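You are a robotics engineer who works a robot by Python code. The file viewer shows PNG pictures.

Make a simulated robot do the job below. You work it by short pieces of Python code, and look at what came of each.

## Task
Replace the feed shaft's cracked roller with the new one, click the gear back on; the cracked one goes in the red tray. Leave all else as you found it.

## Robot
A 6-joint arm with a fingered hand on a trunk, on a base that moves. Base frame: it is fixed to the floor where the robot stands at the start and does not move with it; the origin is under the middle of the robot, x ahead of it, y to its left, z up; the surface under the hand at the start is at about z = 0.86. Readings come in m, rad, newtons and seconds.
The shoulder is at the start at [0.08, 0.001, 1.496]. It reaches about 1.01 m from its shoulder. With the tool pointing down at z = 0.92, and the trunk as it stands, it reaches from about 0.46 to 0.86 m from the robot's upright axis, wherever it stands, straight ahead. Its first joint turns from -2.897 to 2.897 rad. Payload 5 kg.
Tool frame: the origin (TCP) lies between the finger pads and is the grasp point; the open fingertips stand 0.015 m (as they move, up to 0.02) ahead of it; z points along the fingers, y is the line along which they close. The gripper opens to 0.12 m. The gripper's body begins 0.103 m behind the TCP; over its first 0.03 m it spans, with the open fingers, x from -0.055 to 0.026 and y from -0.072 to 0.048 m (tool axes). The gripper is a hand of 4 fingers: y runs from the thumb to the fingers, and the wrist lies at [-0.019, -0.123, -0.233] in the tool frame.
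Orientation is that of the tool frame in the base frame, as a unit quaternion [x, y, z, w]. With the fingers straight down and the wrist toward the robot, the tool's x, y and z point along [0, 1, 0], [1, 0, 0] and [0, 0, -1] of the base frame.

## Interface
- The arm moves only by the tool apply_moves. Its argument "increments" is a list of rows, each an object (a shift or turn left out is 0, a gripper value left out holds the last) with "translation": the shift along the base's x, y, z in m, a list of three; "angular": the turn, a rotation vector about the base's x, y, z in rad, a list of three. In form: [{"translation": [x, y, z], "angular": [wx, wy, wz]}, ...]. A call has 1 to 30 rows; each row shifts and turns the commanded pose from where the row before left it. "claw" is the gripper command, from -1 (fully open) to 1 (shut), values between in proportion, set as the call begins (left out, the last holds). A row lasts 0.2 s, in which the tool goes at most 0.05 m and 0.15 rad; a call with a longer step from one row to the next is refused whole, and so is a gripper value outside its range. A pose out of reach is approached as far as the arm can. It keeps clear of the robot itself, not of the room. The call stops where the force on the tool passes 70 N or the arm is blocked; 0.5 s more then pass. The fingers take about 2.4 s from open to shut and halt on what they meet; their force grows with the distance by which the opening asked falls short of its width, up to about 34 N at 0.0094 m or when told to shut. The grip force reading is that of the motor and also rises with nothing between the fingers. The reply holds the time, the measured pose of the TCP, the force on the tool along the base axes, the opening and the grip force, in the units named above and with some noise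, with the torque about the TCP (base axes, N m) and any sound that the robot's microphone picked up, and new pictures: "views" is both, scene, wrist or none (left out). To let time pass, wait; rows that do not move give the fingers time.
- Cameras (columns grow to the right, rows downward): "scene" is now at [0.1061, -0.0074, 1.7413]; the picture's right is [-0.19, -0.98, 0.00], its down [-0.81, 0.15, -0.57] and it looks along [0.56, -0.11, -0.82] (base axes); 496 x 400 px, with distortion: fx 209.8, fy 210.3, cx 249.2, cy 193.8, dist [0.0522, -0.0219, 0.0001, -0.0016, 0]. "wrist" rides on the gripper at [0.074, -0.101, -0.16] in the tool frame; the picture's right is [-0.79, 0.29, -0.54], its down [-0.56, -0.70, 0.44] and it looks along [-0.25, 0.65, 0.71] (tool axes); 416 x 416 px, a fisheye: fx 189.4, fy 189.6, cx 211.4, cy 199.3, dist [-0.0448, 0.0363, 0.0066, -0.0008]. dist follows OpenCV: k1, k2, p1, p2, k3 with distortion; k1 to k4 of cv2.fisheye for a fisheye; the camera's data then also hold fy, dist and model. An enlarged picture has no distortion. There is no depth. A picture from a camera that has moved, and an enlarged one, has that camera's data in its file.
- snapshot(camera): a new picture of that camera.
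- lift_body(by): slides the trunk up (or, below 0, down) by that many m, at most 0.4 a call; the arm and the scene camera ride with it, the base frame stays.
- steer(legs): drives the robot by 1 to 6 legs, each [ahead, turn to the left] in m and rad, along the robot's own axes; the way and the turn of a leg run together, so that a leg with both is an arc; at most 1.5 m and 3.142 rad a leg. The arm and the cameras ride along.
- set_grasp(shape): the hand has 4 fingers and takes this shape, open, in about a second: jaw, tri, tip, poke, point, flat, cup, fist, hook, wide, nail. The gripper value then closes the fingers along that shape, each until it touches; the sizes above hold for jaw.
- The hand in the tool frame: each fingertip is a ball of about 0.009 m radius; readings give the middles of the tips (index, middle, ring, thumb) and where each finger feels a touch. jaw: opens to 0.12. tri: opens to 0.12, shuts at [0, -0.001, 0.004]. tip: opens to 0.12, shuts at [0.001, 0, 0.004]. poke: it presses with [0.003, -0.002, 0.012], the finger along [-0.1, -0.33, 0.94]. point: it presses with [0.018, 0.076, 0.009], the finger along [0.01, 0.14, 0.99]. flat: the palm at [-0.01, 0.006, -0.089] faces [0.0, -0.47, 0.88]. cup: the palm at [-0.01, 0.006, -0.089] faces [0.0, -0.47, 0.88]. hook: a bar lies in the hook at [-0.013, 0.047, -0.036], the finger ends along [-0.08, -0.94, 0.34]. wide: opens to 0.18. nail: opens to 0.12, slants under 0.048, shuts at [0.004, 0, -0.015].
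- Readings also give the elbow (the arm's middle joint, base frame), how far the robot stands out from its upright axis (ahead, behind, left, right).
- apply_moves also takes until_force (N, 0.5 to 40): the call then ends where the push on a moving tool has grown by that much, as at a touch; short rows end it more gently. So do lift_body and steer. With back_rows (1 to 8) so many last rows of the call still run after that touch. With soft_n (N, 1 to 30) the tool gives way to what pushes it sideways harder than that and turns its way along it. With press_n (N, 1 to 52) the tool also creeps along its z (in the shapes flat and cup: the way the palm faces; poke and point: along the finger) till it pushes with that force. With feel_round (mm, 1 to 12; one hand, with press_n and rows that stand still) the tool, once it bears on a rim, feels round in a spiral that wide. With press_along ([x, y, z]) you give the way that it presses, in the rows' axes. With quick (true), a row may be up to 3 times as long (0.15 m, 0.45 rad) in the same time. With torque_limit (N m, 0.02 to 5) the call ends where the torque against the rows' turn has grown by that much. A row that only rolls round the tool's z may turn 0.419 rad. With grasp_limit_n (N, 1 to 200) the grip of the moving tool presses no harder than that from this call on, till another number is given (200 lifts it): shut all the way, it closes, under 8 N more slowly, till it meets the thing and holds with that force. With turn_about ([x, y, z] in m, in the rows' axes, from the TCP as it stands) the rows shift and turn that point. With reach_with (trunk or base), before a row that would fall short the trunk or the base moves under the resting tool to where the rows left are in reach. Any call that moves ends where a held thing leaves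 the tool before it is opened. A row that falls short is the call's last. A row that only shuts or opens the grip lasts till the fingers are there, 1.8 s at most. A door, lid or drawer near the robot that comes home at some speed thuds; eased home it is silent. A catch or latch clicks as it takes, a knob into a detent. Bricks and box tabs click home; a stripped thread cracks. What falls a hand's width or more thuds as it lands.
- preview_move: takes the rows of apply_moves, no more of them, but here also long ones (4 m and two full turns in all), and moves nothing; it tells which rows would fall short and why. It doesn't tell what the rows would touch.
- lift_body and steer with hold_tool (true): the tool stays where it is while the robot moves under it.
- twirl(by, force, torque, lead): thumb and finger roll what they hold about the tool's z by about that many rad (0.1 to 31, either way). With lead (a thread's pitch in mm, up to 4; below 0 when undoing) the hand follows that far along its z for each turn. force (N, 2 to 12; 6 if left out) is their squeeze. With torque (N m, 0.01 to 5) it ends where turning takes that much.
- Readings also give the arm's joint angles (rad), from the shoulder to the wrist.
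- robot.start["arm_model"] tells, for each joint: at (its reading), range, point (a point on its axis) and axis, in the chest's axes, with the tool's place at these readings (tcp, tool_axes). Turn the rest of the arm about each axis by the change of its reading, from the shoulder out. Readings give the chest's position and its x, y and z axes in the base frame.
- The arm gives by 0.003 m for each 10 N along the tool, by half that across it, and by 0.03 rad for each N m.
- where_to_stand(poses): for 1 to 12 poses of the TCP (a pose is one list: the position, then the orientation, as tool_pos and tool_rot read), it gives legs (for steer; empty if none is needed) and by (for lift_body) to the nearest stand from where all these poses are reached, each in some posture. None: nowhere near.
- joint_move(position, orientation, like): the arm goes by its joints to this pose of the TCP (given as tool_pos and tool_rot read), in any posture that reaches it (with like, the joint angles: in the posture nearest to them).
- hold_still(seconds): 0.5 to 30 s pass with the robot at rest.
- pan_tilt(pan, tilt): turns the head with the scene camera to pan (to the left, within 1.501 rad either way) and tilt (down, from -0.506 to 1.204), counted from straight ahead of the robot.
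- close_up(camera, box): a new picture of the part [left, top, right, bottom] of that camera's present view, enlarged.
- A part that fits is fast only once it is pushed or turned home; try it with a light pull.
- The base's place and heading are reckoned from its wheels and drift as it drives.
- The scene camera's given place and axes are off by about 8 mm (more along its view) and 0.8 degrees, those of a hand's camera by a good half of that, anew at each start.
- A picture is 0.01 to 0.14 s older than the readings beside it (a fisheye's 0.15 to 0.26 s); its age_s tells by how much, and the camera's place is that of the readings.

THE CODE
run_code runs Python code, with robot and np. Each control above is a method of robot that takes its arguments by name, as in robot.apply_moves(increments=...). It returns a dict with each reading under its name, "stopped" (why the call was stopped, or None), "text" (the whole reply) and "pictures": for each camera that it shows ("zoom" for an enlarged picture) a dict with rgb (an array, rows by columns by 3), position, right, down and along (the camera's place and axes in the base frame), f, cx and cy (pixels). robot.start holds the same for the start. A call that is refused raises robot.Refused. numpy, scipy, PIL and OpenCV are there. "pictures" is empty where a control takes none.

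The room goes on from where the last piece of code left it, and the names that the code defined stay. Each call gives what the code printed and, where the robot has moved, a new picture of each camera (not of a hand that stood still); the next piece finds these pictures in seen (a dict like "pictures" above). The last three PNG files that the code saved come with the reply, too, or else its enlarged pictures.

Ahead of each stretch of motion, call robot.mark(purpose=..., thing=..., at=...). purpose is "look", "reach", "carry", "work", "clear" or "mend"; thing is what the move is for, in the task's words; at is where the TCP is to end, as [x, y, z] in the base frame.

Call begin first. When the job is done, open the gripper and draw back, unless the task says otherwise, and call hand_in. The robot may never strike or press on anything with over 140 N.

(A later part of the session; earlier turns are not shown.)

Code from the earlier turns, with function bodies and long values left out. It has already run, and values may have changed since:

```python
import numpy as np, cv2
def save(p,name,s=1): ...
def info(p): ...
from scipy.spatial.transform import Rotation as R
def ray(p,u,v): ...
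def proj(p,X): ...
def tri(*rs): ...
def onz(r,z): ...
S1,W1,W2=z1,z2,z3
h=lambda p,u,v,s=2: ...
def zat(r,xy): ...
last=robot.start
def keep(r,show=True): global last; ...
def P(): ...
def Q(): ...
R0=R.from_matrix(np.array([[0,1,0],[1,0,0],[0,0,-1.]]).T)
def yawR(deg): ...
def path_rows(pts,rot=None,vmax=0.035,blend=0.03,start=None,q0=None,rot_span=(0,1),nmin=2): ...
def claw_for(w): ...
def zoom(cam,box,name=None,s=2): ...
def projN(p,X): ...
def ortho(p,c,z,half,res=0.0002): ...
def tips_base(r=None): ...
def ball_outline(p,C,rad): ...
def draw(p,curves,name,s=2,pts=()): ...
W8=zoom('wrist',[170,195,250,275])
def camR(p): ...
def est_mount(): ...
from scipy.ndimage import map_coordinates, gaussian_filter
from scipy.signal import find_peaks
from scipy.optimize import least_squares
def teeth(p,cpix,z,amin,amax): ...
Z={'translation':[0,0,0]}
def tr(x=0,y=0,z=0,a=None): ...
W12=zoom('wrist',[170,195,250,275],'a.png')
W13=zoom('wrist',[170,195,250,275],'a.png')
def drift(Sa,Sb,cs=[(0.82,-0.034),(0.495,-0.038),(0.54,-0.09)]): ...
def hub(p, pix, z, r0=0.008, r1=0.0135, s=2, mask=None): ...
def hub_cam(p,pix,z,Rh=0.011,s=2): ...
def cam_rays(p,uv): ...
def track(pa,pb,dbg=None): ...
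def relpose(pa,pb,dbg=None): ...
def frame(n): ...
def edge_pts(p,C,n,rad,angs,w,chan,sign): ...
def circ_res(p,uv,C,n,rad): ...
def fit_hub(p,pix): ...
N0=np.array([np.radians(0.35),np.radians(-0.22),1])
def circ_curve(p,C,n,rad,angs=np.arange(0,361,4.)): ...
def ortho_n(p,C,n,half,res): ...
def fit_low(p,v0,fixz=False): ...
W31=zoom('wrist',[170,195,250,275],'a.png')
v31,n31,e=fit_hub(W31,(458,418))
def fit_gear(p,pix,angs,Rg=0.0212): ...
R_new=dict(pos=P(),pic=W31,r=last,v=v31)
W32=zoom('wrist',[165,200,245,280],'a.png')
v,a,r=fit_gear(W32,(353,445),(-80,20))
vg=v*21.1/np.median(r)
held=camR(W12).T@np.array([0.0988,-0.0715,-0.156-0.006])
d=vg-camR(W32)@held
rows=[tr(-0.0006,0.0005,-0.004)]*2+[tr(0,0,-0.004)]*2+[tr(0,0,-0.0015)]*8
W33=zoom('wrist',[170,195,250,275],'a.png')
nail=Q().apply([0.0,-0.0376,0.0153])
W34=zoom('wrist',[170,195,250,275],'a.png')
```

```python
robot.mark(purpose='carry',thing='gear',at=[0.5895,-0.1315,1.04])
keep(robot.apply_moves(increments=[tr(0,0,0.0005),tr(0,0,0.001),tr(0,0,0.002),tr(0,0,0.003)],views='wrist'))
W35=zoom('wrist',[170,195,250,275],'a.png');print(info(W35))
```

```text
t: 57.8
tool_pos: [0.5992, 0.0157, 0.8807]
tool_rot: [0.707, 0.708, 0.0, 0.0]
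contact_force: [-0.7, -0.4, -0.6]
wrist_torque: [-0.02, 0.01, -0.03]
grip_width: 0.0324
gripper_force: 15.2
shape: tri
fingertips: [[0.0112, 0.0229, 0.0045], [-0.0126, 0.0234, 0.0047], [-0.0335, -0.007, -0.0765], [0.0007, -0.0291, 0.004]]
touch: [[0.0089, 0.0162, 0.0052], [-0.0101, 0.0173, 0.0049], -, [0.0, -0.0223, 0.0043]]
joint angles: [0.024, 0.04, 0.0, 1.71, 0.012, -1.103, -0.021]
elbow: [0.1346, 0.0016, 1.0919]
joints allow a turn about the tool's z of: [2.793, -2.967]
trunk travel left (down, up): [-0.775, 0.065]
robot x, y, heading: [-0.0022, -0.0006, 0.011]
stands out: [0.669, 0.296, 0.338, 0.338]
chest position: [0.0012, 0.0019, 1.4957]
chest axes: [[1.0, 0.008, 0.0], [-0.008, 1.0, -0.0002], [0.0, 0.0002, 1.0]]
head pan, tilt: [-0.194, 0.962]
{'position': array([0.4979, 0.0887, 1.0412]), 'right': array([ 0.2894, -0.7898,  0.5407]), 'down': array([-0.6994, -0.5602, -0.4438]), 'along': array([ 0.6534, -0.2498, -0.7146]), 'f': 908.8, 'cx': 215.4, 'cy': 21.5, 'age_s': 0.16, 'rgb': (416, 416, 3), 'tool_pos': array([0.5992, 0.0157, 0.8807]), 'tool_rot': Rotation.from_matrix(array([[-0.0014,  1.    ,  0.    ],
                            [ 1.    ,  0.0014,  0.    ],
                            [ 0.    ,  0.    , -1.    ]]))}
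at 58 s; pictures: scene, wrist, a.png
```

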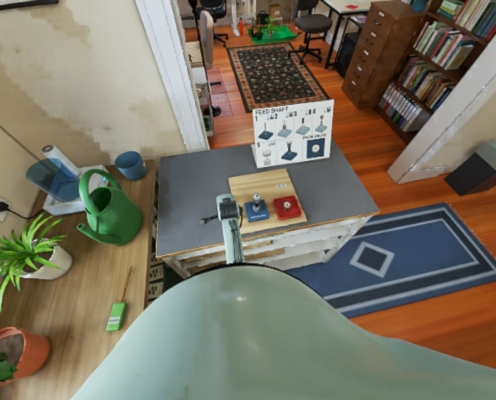

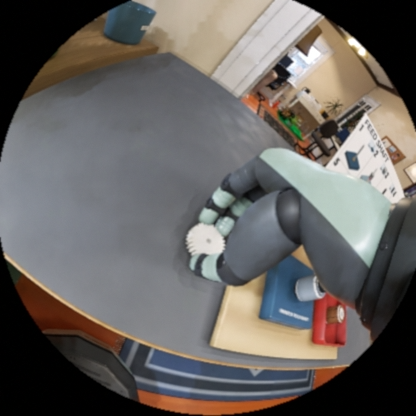

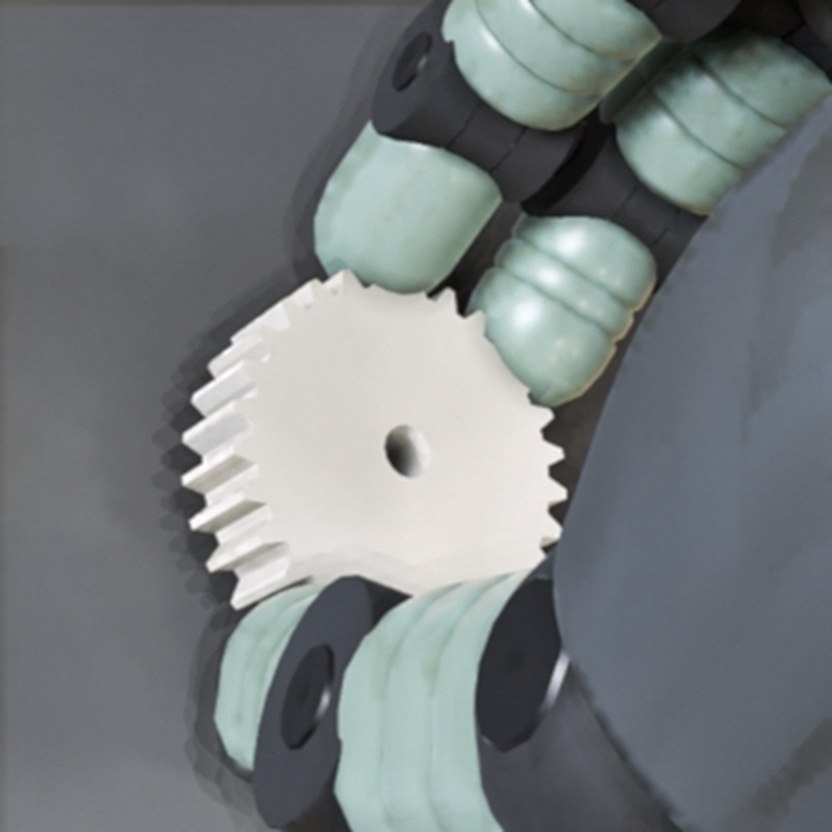

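```python
p=P()
rows=path_rows([[p[0],p[1],1.03],[0.5908,-0.1312,1.082],[0.5908,-0.1312,1.046]],R0,vmax=0.028,blend=0.045)
X=p+np.cumsum([r['translation'] for r in rows],0); print(X)
keep(robot.apply_moves(increments=rows,views='both'))
W36=zoom('wrist',[170,195,250,275],'a.png');print(info(W36))
W37=zoom('wrist',[150,225,210,285],'b.png')
S13=zoom('scene',[244,176,276,214],'c.png')
```

```text
[[ 0.5992  0.0157  0.8839]
 [ 0.5992  0.0157  0.8928]
 [ 0.5992  0.0157  0.9068]
 [ 0.5992  0.0157  0.925 ]
 [ 0.5992  0.0157  0.9467]
 [ 0.5992  0.0157  0.9711]
 [ 0.5991  0.0147  0.9974]
 [ 0.5986  0.0048  1.0228]
 [ 0.5974 -0.0163  1.0405]
 [ 0.5959 -0.0419  1.0504]
 [ 0.5945 -0.0667  1.0592]
 [ 0.5932 -0.0897  1.0673]
 [ 0.592  -0.1106  1.073 ]
 [ 0.591  -0.1282  1.0712]
 [ 0.5908 -0.1312  1.0581]
 [ 0.5908 -0.1312  1.0492]
 [ 0.5908 -0.1312  1.046 ]]
t: 61.4
tool_pos: [0.5904, -0.1301, 1.0453]
tool_rot: [0.707, 0.708, 0.0, 0.0]
contact_force: [0.2, -0.1, 0.1]
wrist_torque: [-0.02, 0.01, 0.0]
grip_width: 0.0324
gripper_force: 15.2
shape: tri
fingertips: [[0.0112, 0.0229, 0.0045], [-0.0126, 0.0234, 0.0047], [-0.0335, -0.007, -0.0765], [0.0007, -0.0291, 0.004]]
touch: [[0.0098, 0.0167, 0.0047], [-0.0098, 0.0166, 0.0053], -, [0.0001, -0.0224, 0.0034]]
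joint angles: [0.382, 0.206, 0.0, 2.009, 0.223, -1.602, -0.298]
elbow: [0.1894, -0.0398, 1.1076]
joints allow a turn about the tool's z of: [1.571, -1.047]
trunk travel left (down, up): [-0.775, 0.065]
robot x, y, heading: [0.0028, 0.0009, 0.007]
stands out: [0.659, 0.296, 0.338, 0.338]
chest position: [0.0011, 0.0017, 1.4957]
chest axes: [[1.0, 0.0079, 0.0001], [-0.0079, 1.0, 0.0], [-0.0001, 0.0, 1.0]]
head pan, tilt: [-0.194, 0.962]
{'position': array([ 0.4881, -0.0581,  1.2049]), 'right': array([ 0.2896, -0.7892,  0.5416]), 'down': array([-0.6991, -0.5609, -0.4434]), 'along': array([ 0.6538, -0.2501, -0.7141]), 'f': 908.8, 'cx': 215.4, 'cy': 21.5, 'age_s': 0.167, 'rgb': (416, 416, 3), 'tool_pos': array([ 0.5904, -0.1301,  1.0453]), 'tool_rot': Rotation.from_matrix(array([[-0.0014,  1.    ,  0.    ],
                            [ 1.    ,  0.0014,  0.    ],
                            [ 0.    ,  0.    , -1.    ]]))}
at 61 s; pictures: scene, wrist, a.png, b.png, c.png
```

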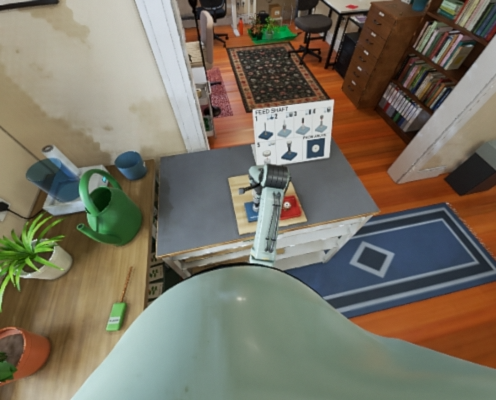

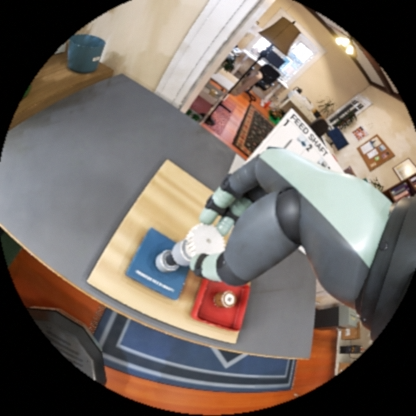

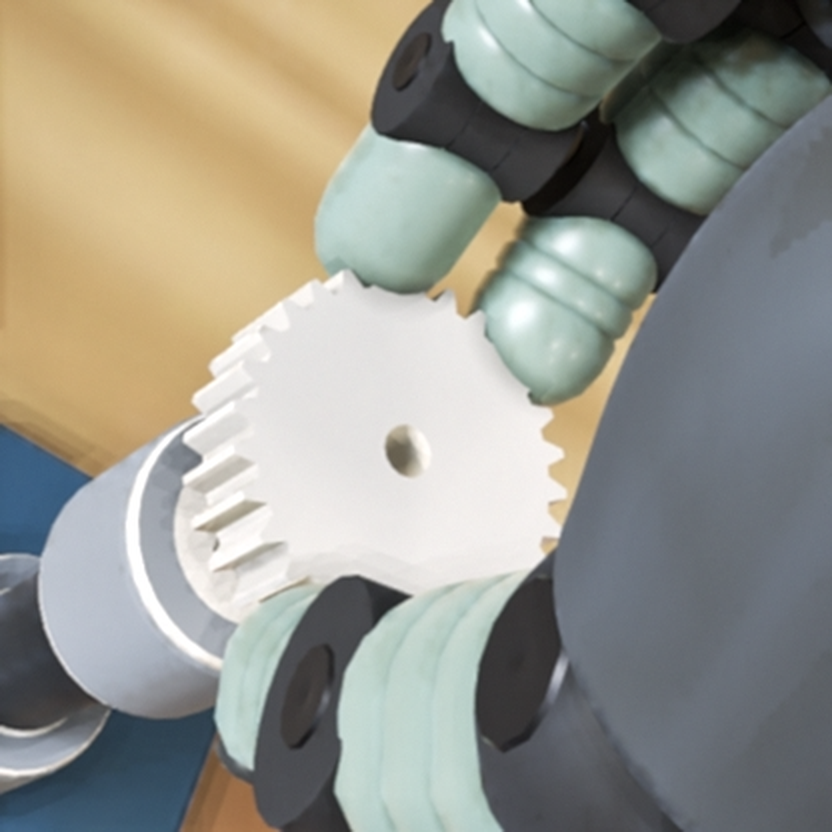

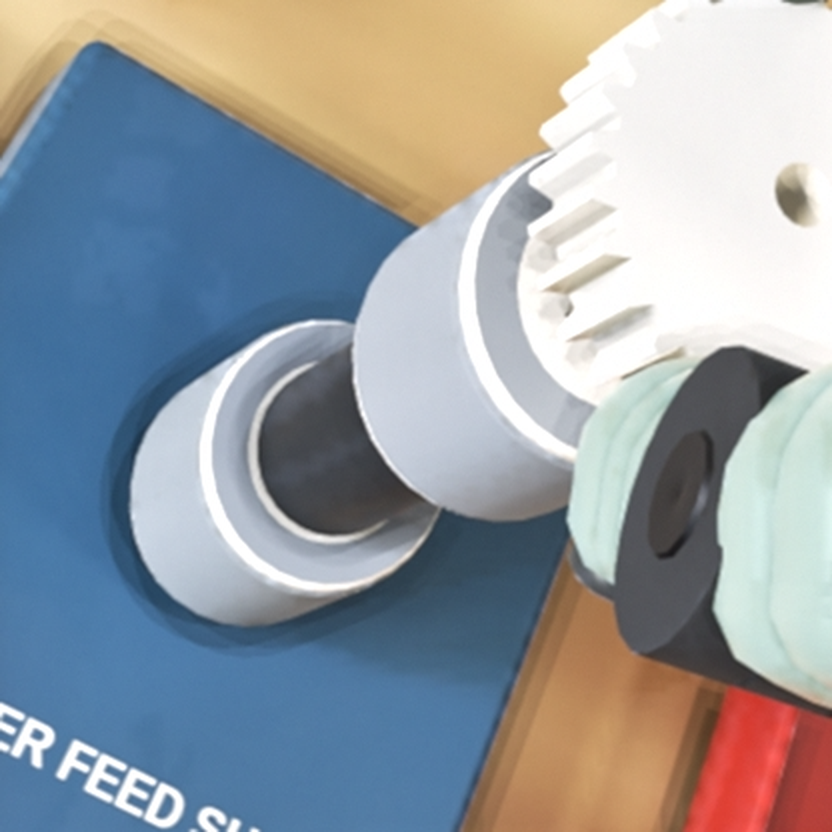

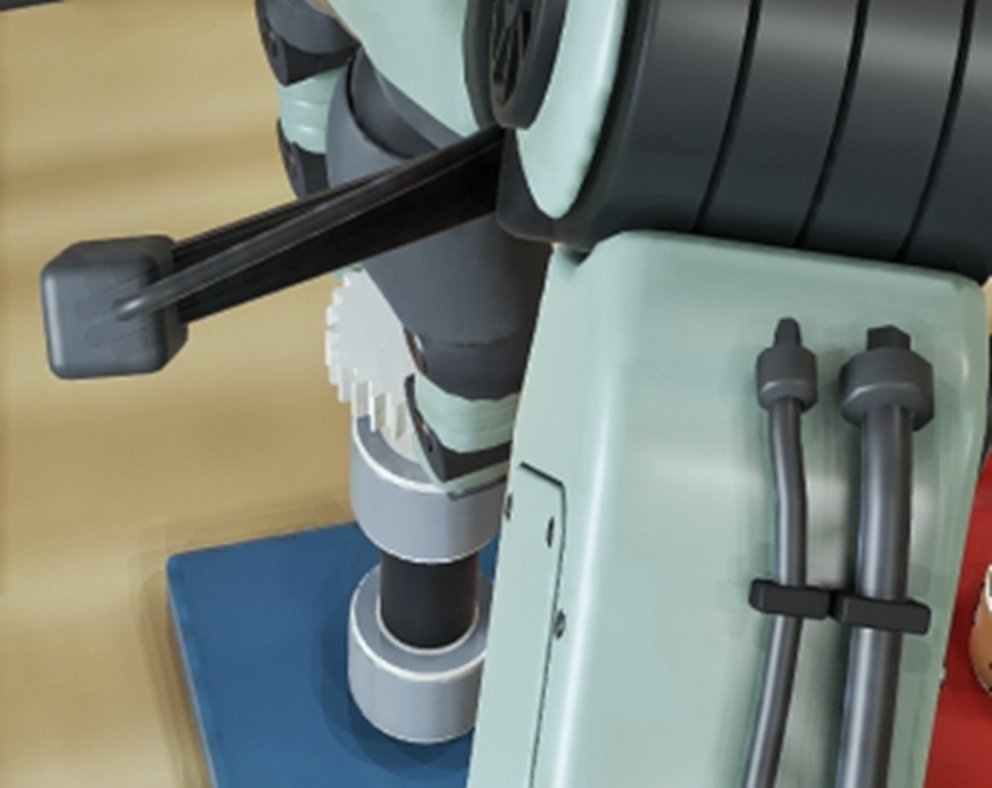

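```python
def hole_centre(p,pix,z):
    C=onz(h(p,*pix),z); im=p['rgb'].astype(float).mean(-1)
    for it in range(2):
        uv=edge_pts(p,C,N0,0.0027,np.arange(0,360,4.),0.0006,[.3,.3,.4],+1)
        f=least_squares(lambda q:circ_res(p,uv,np.r_[q[:2],z],N0,q[2]),np.r_[C[:2],0.0027],loss='cauchy',f_scale=0.04,x_scale=1e-3)
        C=np.r_[f.x[:2],z]
    return C,f.x[2]
def tips_r(p,C,a0,a1):
    a,b,n=frame(N0)
    A=np.radians(np.arange(a0,a1,0.25)); rr=np.arange(0.0165,0.024,0.00002)
    X=C+(np.cos(A)[:,None,None]*a+np.sin(A)[:,None,None]*b)*rr[None,:,None]
    uv=projN(p,X); im=map_coordinates(((p['rgb'][...,2].astype(float))/255)**2.2,[uv[...,1],uv[...,0]],order=3)
    out=[]
    for row in im:
        th=(row[:20].mean()+np.median(row[-30:]))/2; out.append(rr[np.argmax(row<th)])
    out=gaussian_filter(np.array(out),1.5)
    pk,_=find_peaks(out,distance=30,prominence=0.0008); tr_,_=find_peaks(-out,distance=30,prominence=0.0008)
    return np.degrees(A[pk]),out[pk]*1000,out[tr_]*1000
GG={}
for nm,p,pix,dz_ in [('8',W8,(429,417),0.157),('13',W13,(402,440),0.164),('34',W34,(406,453),0.164),('36',W36,(408,451),0.164)]:
    C,r=hole_centre(p,pix,p['position'][2]-dz_); GG[nm]=C-p['position']; print(nm,C-p['position'],r,tips_r(p,C,-75,20))
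# lower ring in W8 and now
for nm,p,v0 in [('8',W8,GG['8']-N0*0.0875),('now',W37,np.array([0.098,-0.0725,1.0072-1.2049])-N0*0.075)]:
    for it in range(2): v0=fit_low(p,v0,True)[0]
    print(nm,v0,'axis at gear top (seated)',v0+N0*0.0875)
C=W37['position']+v0+N0*0.075
save(np.hstack([ortho_n(W37,C,N0,0.02,0.00006),ortho_n(W31,W31['position']+v31,N0,0.02,0.00006)]),'a.png')
```

```text
8 [ 0.0983 -0.0722 -0.157 ] 0.002913418902833145 (array([-72.  , -59.25, -46.5 , -34.  , -21.  ,  -7.75,   5.25]), array([21.3154, 21.163 , 21.1517, 21.1614, 21.1181, 21.1152, 21.1345]), array([18.8042, 18.6951, 18.7108, 18.7211, 18.6969, 18.7242, 18.6875]))
13 [ 0.099  -0.0714 -0.164 ] 0.00292317981069356 (array([-71.25, -58.25, -45.5 , -32.75, -20.  ,  -7.  ,   6.  ]), array([21.3585, 21.4077, 21.4109, 21.4078, 21.3836, 21.3745, 21.3787]), array([18.8854, 18.882 , 18.8877, 18.8802, 18.9024, 18.8518, 18.9156]))
34 [ 0.0988 -0.0732 -0.164 ] 0.0029279539406292664 (array([-72.25, -59.75, -46.75, -34.75,  -7.75,   4.25]), array([21.6774, 21.7303, 21.6824, 21.2663, 21.3729, 21.5514]), array([19.1644, 19.1602, 19.0668, 17.517 , 19.1042, 19.0279]))
36 [ 0.0985 -0.073  -0.164 ] 0.0028894704998354754 (array([-72.25, -59.75, -47.25,  -8.25,   2.75]), array([21.9145, 21.8985, 21.8143, 21.4208, 20.7244]), array([19.2844, 19.3418, 16.5   , 19.1011]))
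8 [ 0.0978 -0.072  -0.2445] axis at gear top (seated) [ 0.0984 -0.0724 -0.157 ]
now [ 0.0972 -0.0728 -0.2727] axis at gear top (seated) [ 0.0977 -0.0731 -0.1852]
at 61 s; pictures: a.png
```

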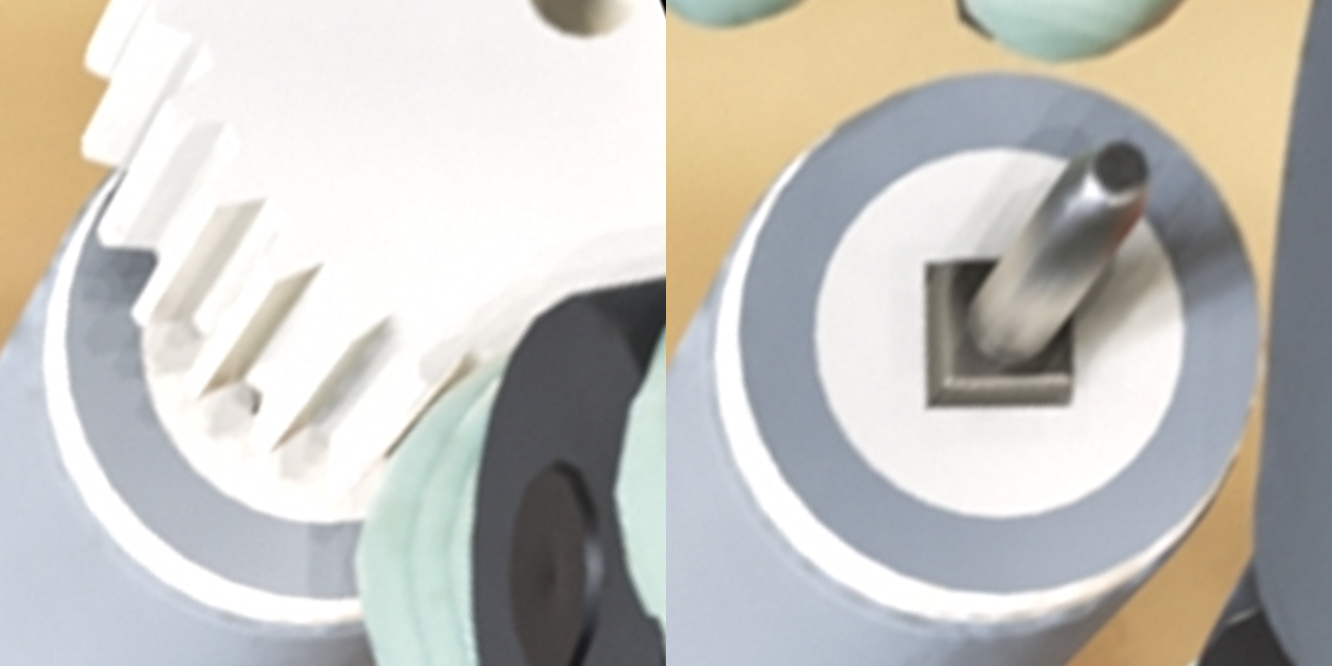

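```python
def gear_edges(p,C,n,angs,zoff):
    # tooth tips near the given angles: the outermost edge point on the plane at zoff along n
    a,b,n=frame(n); out=[]
    im=((p['rgb'][...,2].astype(float))/255)**2.2
    for a0 in angs:
        A=np.radians(np.arange(a0-4,a0+4,0.1)); rr=np.arange(0.0185,0.0232,0.00002)
        X=C+n*zoff+(np.cos(A)[:,None,None]*a+np.sin(A)[:,None,None]*b)*rr[None,:,None]
        uv=projN(p,X); v=map_coordinates(im,[uv[...,1],uv[...,0]],order=3)
        bg=np.median(v[:,-20:]); fg=np.percentile(v[30:50,40:90],70); th=(bg+fg)/2
        idx=np.array([len(rr)-1-np.argmax(row[::-1]>th) if (row>th).any() else 0 for row in v]).astype(float)
        sm=gaussian_filter(idx,4); j=sm.argmax(); out.append(uv[j,int(round(sm[j]))])
    return np.array(out)
pitch=360/28
top_k=[-6,-5,-4,0]; bot_k=[6,7,8,9,10]
def gear_fit(p,C0,ph0,t=0.012,free_t=False,fixn=False,topk=top_k):
    C=C0.copy();n=N0.copy();ph=ph0
    hc,_=hole_centre(p,(projN(p,C0)+.5)*2-.5,C0[2]); hp=projN(p,hc)
    for it in range(3):
        ut=gear_edges(p,C,n,[ph+k*pitch for k in topk],0); ub=gear_edges(p,C,n,[ph+k*pitch for k in bot_k],-t)
        def model(q):
            nn=N0 if fixn else np.r_[q[3:5],1]; a,b,nn=frame(nn); tt=q[6] if free_t else t
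            f=lambda ks,z:[q[:3]+nn*z+0.02114*(np.cos(np.radians(q[5]+k*pitch))*a+np.sin(np.radians(q[5]+k*pitch))*b) for k in ks]
            return projN(p,np.array(f(topk,0)+f(bot_k,-tt)+[q[:3]]*3))
        obs=np.vstack([ut,ub,[hp]*3])
        f=least_squares(lambda q:(model(q)-obs).ravel(),np.r_[C,n[:2],ph,t],loss='cauchy',f_scale=0.5,x_scale=[1e-3]*3+[1e-2]*2+[1,1e-3])
        C=f.x[:3]; n=N0 if fixn else np.r_[f.x[3:5],1]; ph=f.x[5]; t=f.x[6] if free_t else t
    return dict(v=C-p['position'],n=np.degrees(n[:2]),ph=ph,t=t,res=np.median(abs(f.fun)),obs=obs,mod=model(f.x))
g13=gear_fit(W13,W13['position']+GG['13']*0.1621/0.164,6.0,free_t=True,fixn=True); print({k:v for k,v in g13.items() if k not in('obs','mod')})
for nm,p,v,ph in [('13',W13,GG['13']*0.988,6.0),('34',W34,GG['34']*0.98,4.7),('35',W35,GG['36']*0.98,4.6)]:
    gf=gear_fit(p,p['position']+v,ph,t=g13['t'],topk=[-6,-5,-4,-1,0] if nm!='13' else top_k); print(nm,{k:v for k,v in gf.items() if k not in('obs','mod')})
g35=gf
draw(W35,[np.array([a,b]) for a,b in zip(gf['obs'],gf['mod'])],'a.png',pts=gf['obs'])
```

```text
{'v': array([ 0.0978, -0.0705, -0.1621]), 'n': array([ 0.35, -0.22]), 'ph': np.float64(5.834028757524191), 't': np.float64(0.01156368849396546), 'res': np.float64(0.10448610961763904)}
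13 {'v': array([ 0.0978, -0.0704, -0.1619]), 'n': array([ 0.2896, -0.4756]), 'ph': np.float64(5.9383491016076295), 't': np.float64(0.01156368849396546), 'res': np.float64(0.08440462910558466)}
34 {'v': array([ 0.0967, -0.0716, -0.1605]), 'n': array([0.4114, 0.1277]), 'ph': np.float64(4.404959331079067), 't': np.float64(0.01156368849396546), 'res': np.float64(0.12093282602748445)}
35 {'v': array([ 0.0965, -0.0714, -0.1609]), 'n': array([0.1719, 0.5833]), 'ph': np.float64(4.093373153295605), 't': np.float64(0.01156368849396546), 'res': np.float64(0.07615485916625886)}
at 61 s; pictures: a.png
```

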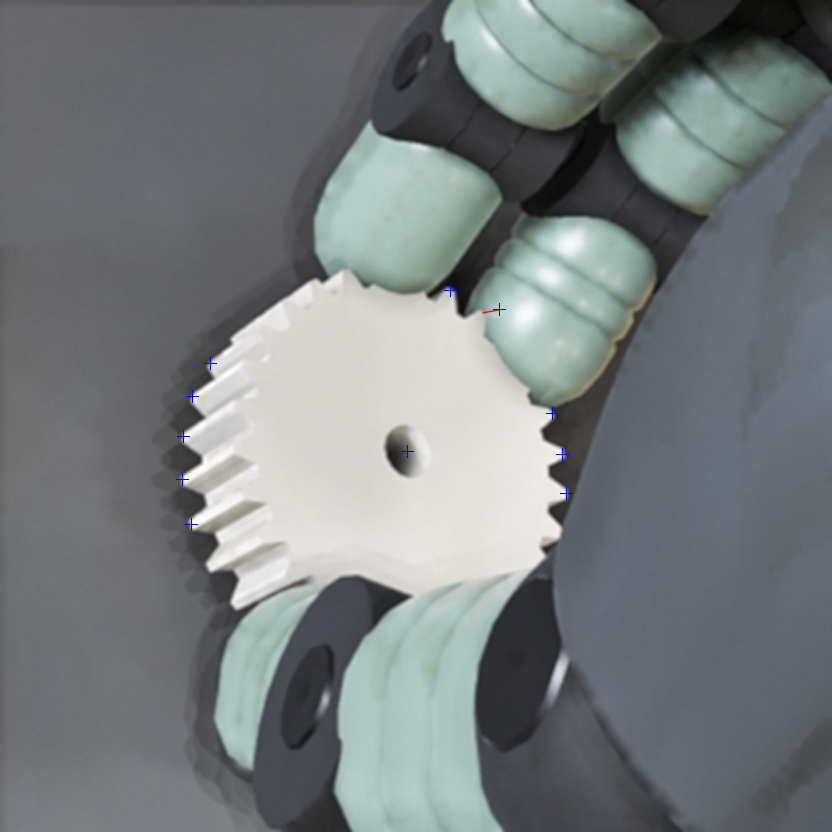

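```python
M=camR(W36)@camR(W35).T
vg=M@g35['v']; ng=M@np.r_[np.radians(g35['n']),1]
bot=vg-0.012*ng; ax=np.array([0.0976,-0.0730,-0.1852])
w_,t_,t0,n_,e_,sd=relpose(R_new['r']['pictures']['wrist'],last['pictures']['wrist'])
b=t_+R.from_rotvec(w_).apply(bot); off2=(v31+[0.00025,-0.00025,0]+N0*0.0125)-b
off=ax-bot; print(bot,np.degrees(ng[:2]),'rings',off,'features',off2)
d=(2*off+off2)/3
wv=np.array([ng[1]-N0[1],-(ng[0]-N0[0]),0])
print(d,wv)
assert np.linalg.norm(d[:2])<0.004
robot.mark(purpose='work',thing='gear',at=[0.5912,-0.1322,1.0205])
rows=[tr(d[0]/2,d[1]/2,-0.002,wv/2),tr(d[0]/2,d[1]/2,-0.003,wv/2),tr(0,0,-0.003)]+[tr(0,0,-0.002)]*10
keep(robot.apply_moves(increments=rows,turn_about=[0,0,-0.013],until_force=4,views='both'))
W38=zoom('wrist',[170,195,250,275],'a.png');print(info(W38))
```

```text
[ 0.0966 -0.0716 -0.1728] [0.1539 0.6381] rings [ 0.001  -0.0014 -0.0124] features [ 0.0012 -0.0013 -0.0118]
[ 0.0011 -0.0013 -0.0122] [0.015  0.0034 0.    ]
t: 64.6
tool_pos: [0.5909, -0.132, 1.0227]
tool_rot: [0.705, 0.709, 0.004, -0.007]
contact_force: [-0.1, 2.4, -0.3]
wrist_torque: [0.0, -0.05, 0.0]
grip_width: 0.0325
gripper_force: 14.3
shape: tri
fingertips: [[0.0112, 0.0229, 0.0045], [-0.0113, 0.0236, 0.0055], [-0.0324, -0.0051, -0.0781], [0.0005, -0.0282, 0.0029]]
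touch: [[0.0096, 0.0169, 0.005], [-0.01, 0.0171, 0.0049], -, [-0.0001, -0.0221, 0.0022]]
joint angles: [0.393, 0.188, 0.0, 1.957, 0.243, -1.546, -0.314]
elbow: [0.1833, -0.0409, 1.1032]
joints allow a turn about the tool's z of: [1.571, -1.222]
trunk travel left (down, up): [-0.775, 0.065]
robot x, y, heading: [0.0028, 0.0009, 0.007]
stands out: [0.66, 0.296, 0.338, 0.338]
chest position: [0.0007, 0.0025, 1.4957]
chest axes: [[1.0, 0.008, 0.0003], [-0.008, 1.0, -0.0006], [-0.0003, 0.0006, 1.0]]
head pan, tilt: [-0.194, 0.962]
heard: snap
stopped in row 13: the force on the tool changed by as much as was asked; the commanded pose now lies on the row's line, as far along as the tool got
{'position': array([ 0.4897, -0.0612,  1.1828]), 'right': array([ 0.2949, -0.797 ,  0.527 ]), 'down': array([-0.6996, -0.5558, -0.4492]), 'along': array([ 0.6509, -0.2362, -0.7214]), 'f': 908.8, 'cx': 215.4, 'cy': 21.5, 'age_s': 0.163, 'rgb': (416, 416, 3), 'tool_pos': array([ 0.5909, -0.132 ,  1.0227]), 'tool_rot': Rotation.from_matrix(array([[-0.0056,  1.    , -0.0043],
                            [ 0.9999,  0.0057,  0.0155],
                            [ 0.0156, -0.0042, -0.9999]]))}
at 65 s; pictures: scene, wrist, a.png
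```

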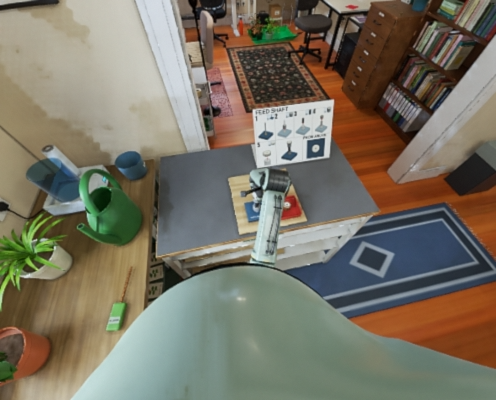

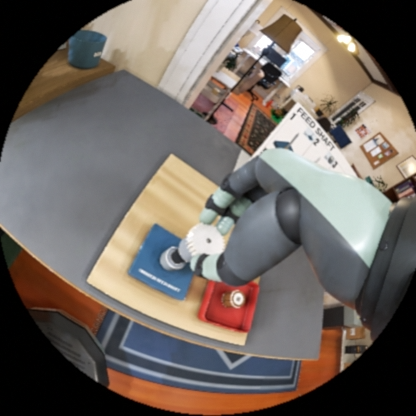

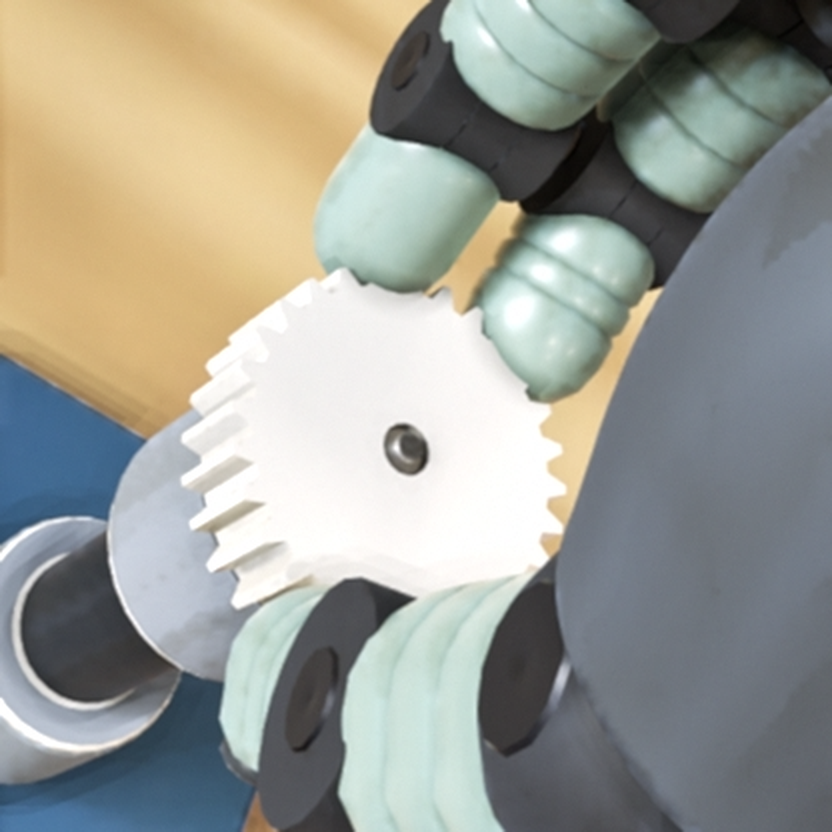

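```python
robot.mark(purpose='work',thing='gear',at=(P()+[0,0,-0.001]).tolist())
keep(robot.apply_moves(increments=[tr(0,0.0003,-0.0008)]+[tr(0,0,-0.0008)]*4,until_force=8,views='wrist'))
W39=zoom('wrist',[170,195,250,275],'a.png');print(W39['position'])
keep(robot.apply_moves(increments=[Z]*2),False); print(last['contact_force'],last.get('mean force'))
```

```text
t: 65.7
tool_pos: [0.5905, -0.1312, 1.0214]
tool_rot: [0.705, 0.709, 0.005, -0.007]
contact_force: [-0.6, 1.5, 5.9]
wrist_torque: [-0.04, 0.0, 0.0]
grip_width: 0.0326
gripper_force: 14.6
shape: tri
fingertips: [[0.0112, 0.0229, 0.0045], [-0.0113, 0.0236, 0.0055], [-0.0324, -0.0051, -0.0781], [0.0005, -0.0282, 0.0029]]
touch: [[0.0099, 0.017, 0.005], [-0.0093, 0.0174, 0.0046], -, [0.0001, -0.0219, 0.0026]]
joint angles: [0.394, 0.187, 0.0, 1.955, 0.243, -1.539, -0.316]
elbow: [0.1846, -0.0406, 1.1014]
joints allow a turn about the tool's z of: [1.571, -1.222]
trunk travel left (down, up): [-0.775, 0.065]
robot x, y, heading: [0.0028, 0.0009, 0.007]
stands out: [0.66, 0.296, 0.338, 0.338]
chest position: [-0.0011, 0.0021, 1.4958]
chest axes: [[1.0, 0.0079, 0.0008], [-0.0079, 1.0, -0.0007], [-0.0009, 0.0007, 1.0]]
head pan, tilt: [-0.194, 0.962]
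[ 0.4905 -0.0621  1.1826]
[-0.8, 2.8, 6.4] [-1.44, 2.62, 6.09]
at 66 s; pictures: scene, wrist, a.png
```

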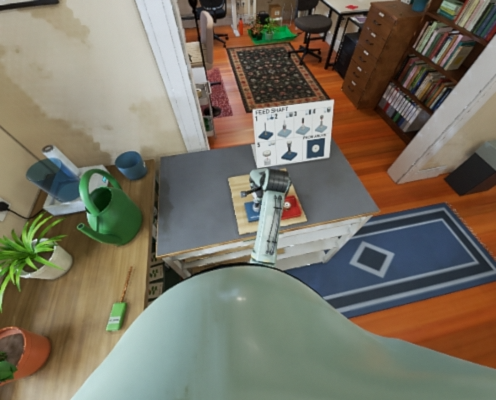

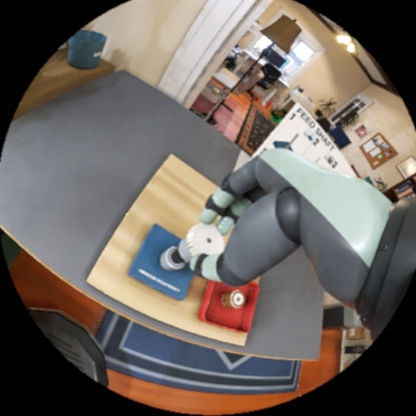

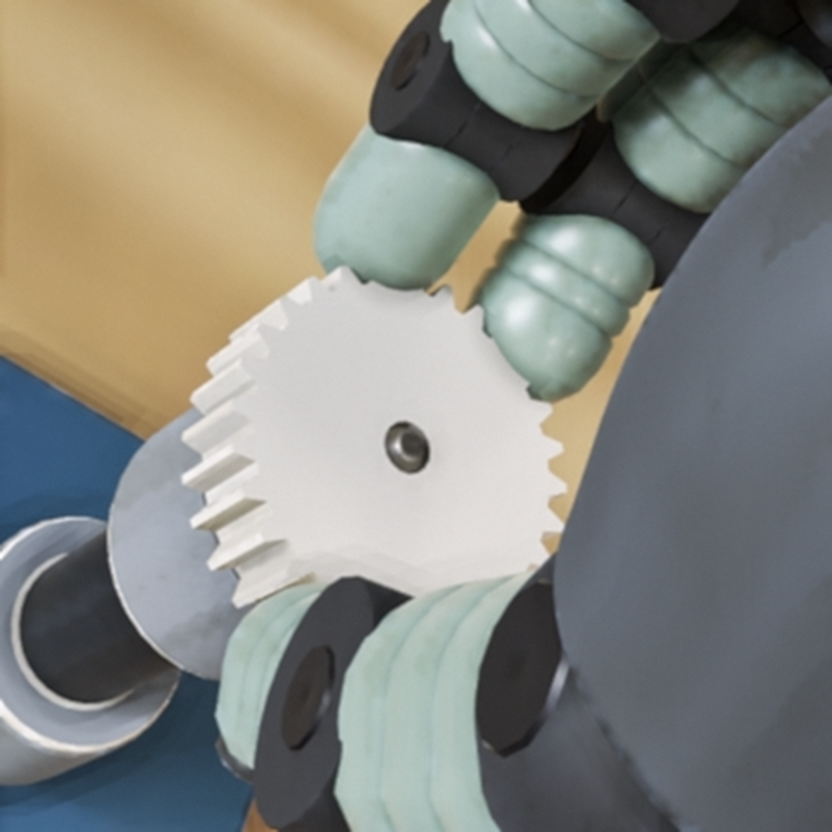

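```python
robot.mark(purpose='work',thing='gear',at=(P()+[0,0,0.003]).tolist())
keep(robot.apply_moves(increments=[tr(-0.0002,0.0004,0.0018),tr(0,0.0003,0.0018),tr(0,0,0.0012),tr(0,0,0.0008),tr(0,0,0.0005),Z,Z,Z],views='wrist'))
W40=zoom('wrist',[170,195,250,275],'a.png');print(W40['position'])
```

```text
t: 67.9
tool_pos: [0.5912, -0.1317, 1.0225]
tool_rot: [0.705, 0.709, 0.004, -0.007]
contact_force: [-0.2, -0.3, -5.0]
mean force: [-0.35, -0.03, -4.69]
wrist_torque: [0.04, -0.07, 0.02]
grip_width: 0.0323
gripper_force: 15.4
shape: tri
fingertips: [[0.0106, 0.0242, 0.0053], [-0.0113, 0.0236, 0.0055], [-0.0324, -0.0051, -0.0781], [0.0005, -0.0282, 0.0029]]
touch: [[0.0097, 0.0159, 0.0052], [-0.0099, 0.0172, 0.0058], -, [-0.0004, -0.0222, 0.0044]]
joint angles: [0.393, 0.187, 0.0, 1.962, 0.241, -1.548, -0.312]
elbow: [0.1886, -0.0393, 1.1028]
joints allow a turn about the tool's z of: [1.571, -1.222]
trunk travel left (down, up): [-0.775, 0.065]
robot x, y, heading: [0.0028, 0.0009, 0.007]
stands out: [0.66, 0.296, 0.338, 0.338]
chest position: [0.0004, 0.0021, 1.4958]
chest axes: [[1.0, 0.0079, -0.0003], [-0.0079, 1.0, 0.0], [0.0003, 0.0, 1.0]]
head pan, tilt: [-0.194, 0.962]
[ 0.4895 -0.0615  1.1853]
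at 68 s; pictures: scene, wrist, a.png
```

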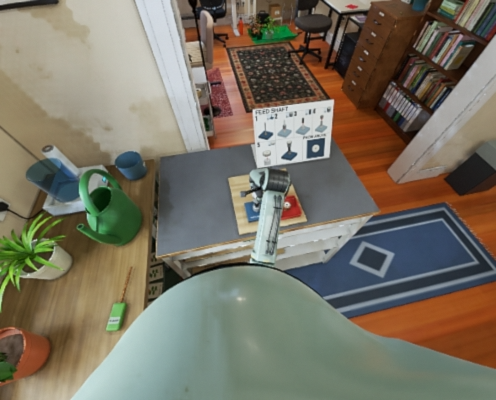

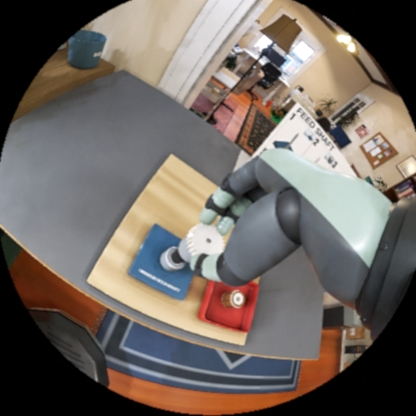

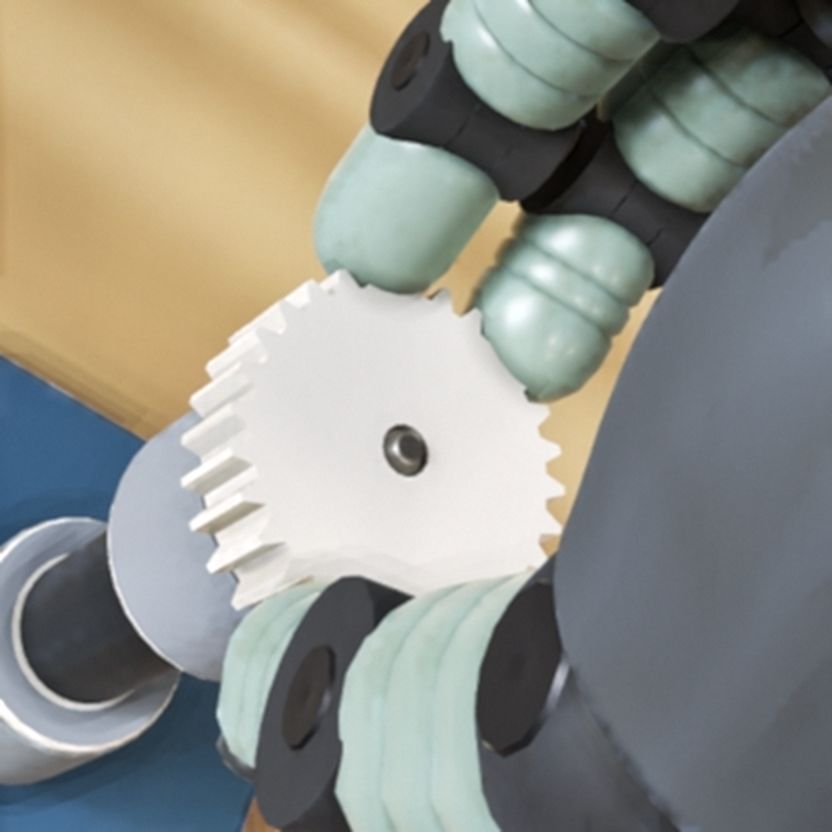

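```python
robot.mark(purpose='clear',thing='gear',at=[0.62,-0.22,1.15])
keep(robot.apply_moves(increments=[tr(0,0,-0.0015),Z],claw=claw_for(0.065)),False)
print(last['grip_width'],last.get('touch'),last['contact_force'],last['text'][-80:])
assert last['grip_width']>0.055
p=P()
rows=path_rows([[p[0],p[1],1.10],[0.62,-0.22,1.15]],R0,vmax=0.035,blend=0.04)
keep(robot.apply_moves(increments=rows,claw=-1,views='both'))
S14=zoom('scene',[215,160,310,240],'a.png')
S15=zoom('scene',[240,184,274,224]); save(np.hstack([S1['rgb'],S15['rgb']]),'b.png',1.6)
W41=zoom('wrist',[60,190,200,330],'c.png')
```

```text
0.038 None [-0.1, 0.7, 0.1] [-0.0079, 1.0, -0.0001], [-0.0001, 0.0001, 1.0]]
head pan, tilt: [-0.194, 0.962]
Traceback (most recent call last):
  File "code53", line 5, in <module>
    assert last['grip_width']>0.055
           ^^^^^^^^^^^^^^^^^^^^^^^^
AssertionError
at 69 s; pictures: scene, wrist
```

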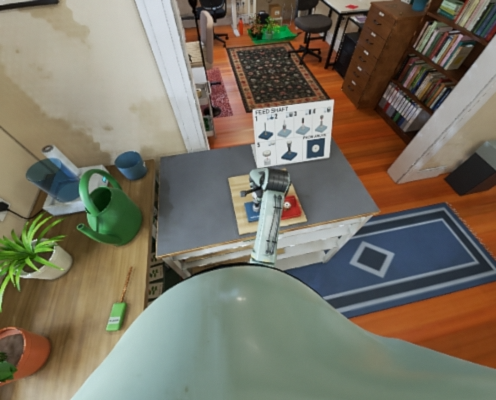

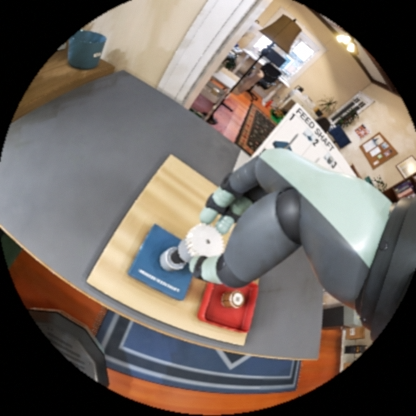

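```python
p=P()
rows=[Z]+path_rows([[p[0],p[1],1.10],[0.62,-0.22,1.15]],R0,vmax=0.028,blend=0.04)
keep(robot.apply_moves(increments=rows,claw=-1,views='both'))
S14=zoom('scene',[215,160,310,240],'a.png')
S15=zoom('scene',[240,184,274,224]); save(np.hstack([S1['rgb'],S15['rgb']]),'b.png',1.6)
W41=zoom('wrist',[50,190,200,340],'c.png')
```

```text
t: 76.6
tool_pos: [0.6206, -0.22, 1.149]
tool_rot: [0.709, 0.705, 0.001, 0.003]
contact_force: [0.3, 0.2, 0.2]
wrist_torque: [-0.01, -0.03, 0.0]
grip_width: 0.115
gripper_force: 0.0
shape: tri
fingertips: [[0.0112, 0.0673, 0.0031], [-0.0114, 0.0683, 0.0053], [-0.0329, -0.0086, -0.0649], [0.0002, -0.0692, 0.0029]]
joint angles: [0.532, 0.489, 0.0, 1.925, 0.314, -1.815, -0.351]
elbow: [0.2715, -0.1089, 1.1536]
joints allow a turn about the tool's z of: [1.396, -0.698]
trunk travel left (down, up): [-0.775, 0.065]
robot x, y, heading: [0.0028, 0.001, 0.005]
stands out: [0.709, 0.296, 0.338, 0.338]
chest position: [-0.0001, 0.0023, 1.4958]
chest axes: [[1.0, 0.0079, 0.0], [-0.0079, 1.0, -0.0001], [0.0, 0.0001, 1.0]]
head pan, tilt: [-0.194, 0.962]
at 77 s; pictures: scene, wrist, a.png, b.png, c.png
```

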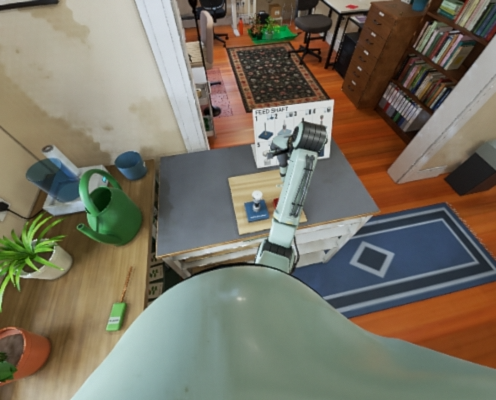

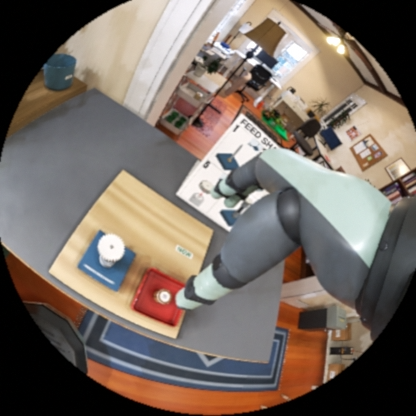

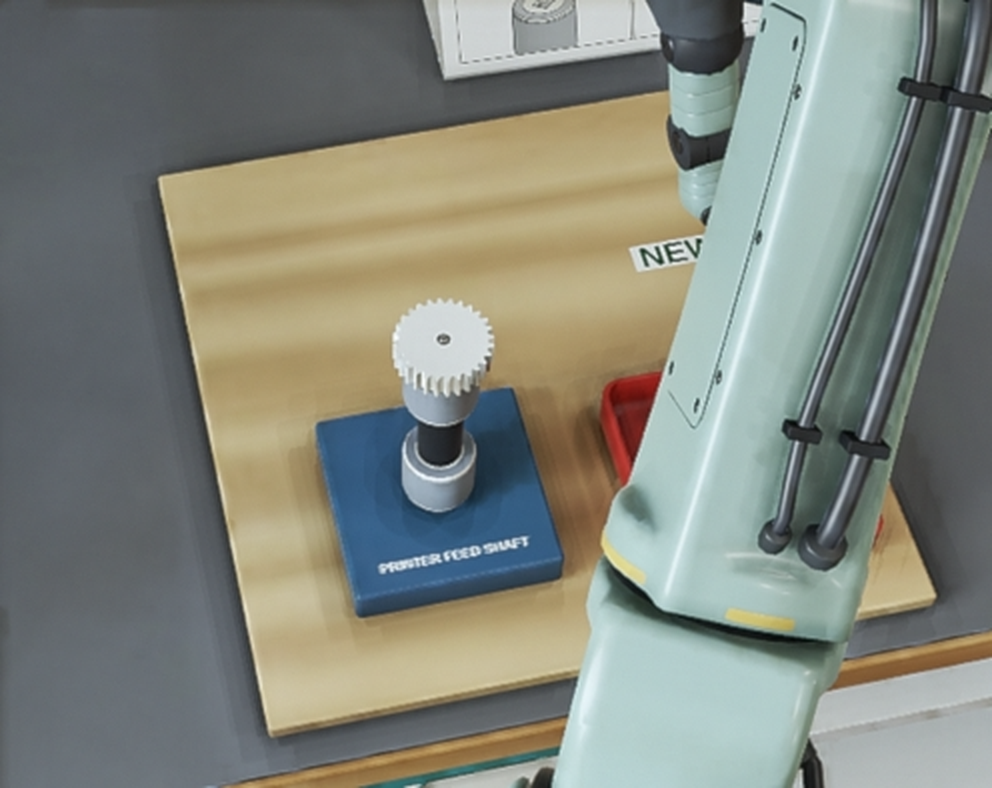

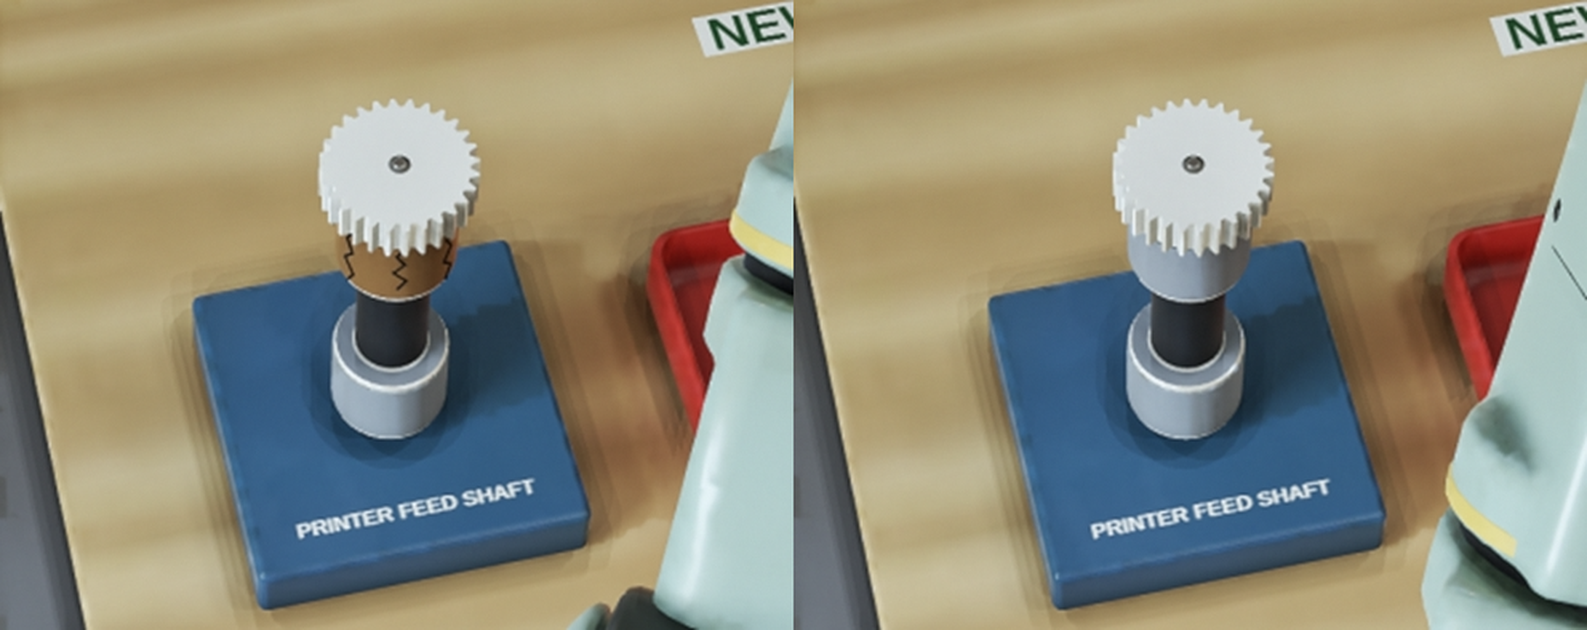

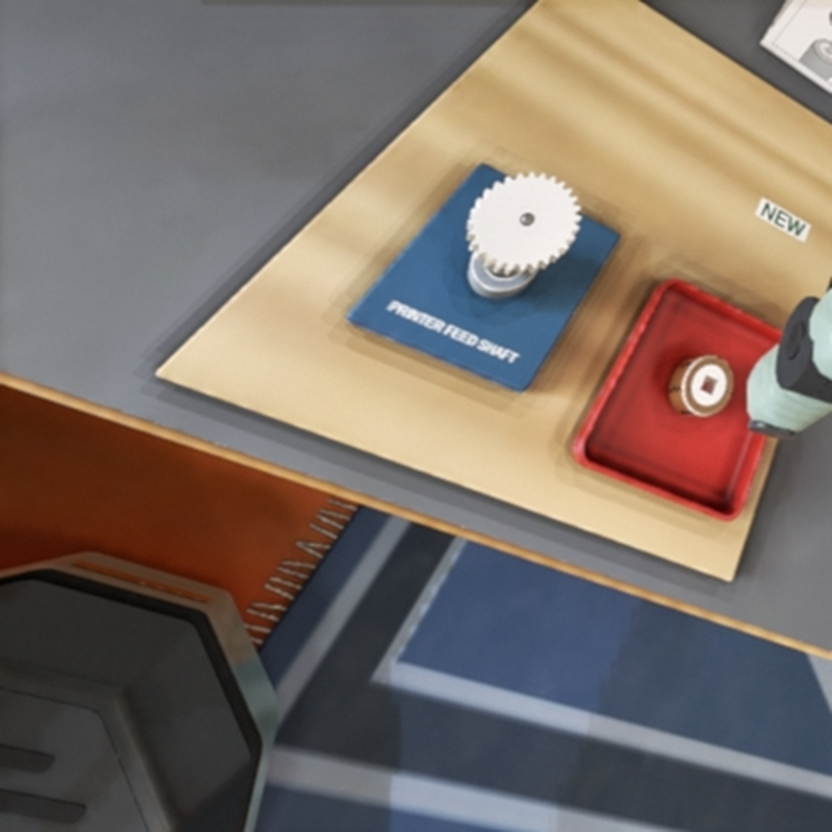

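Request:
hand_in()

```text
Handed in.
```

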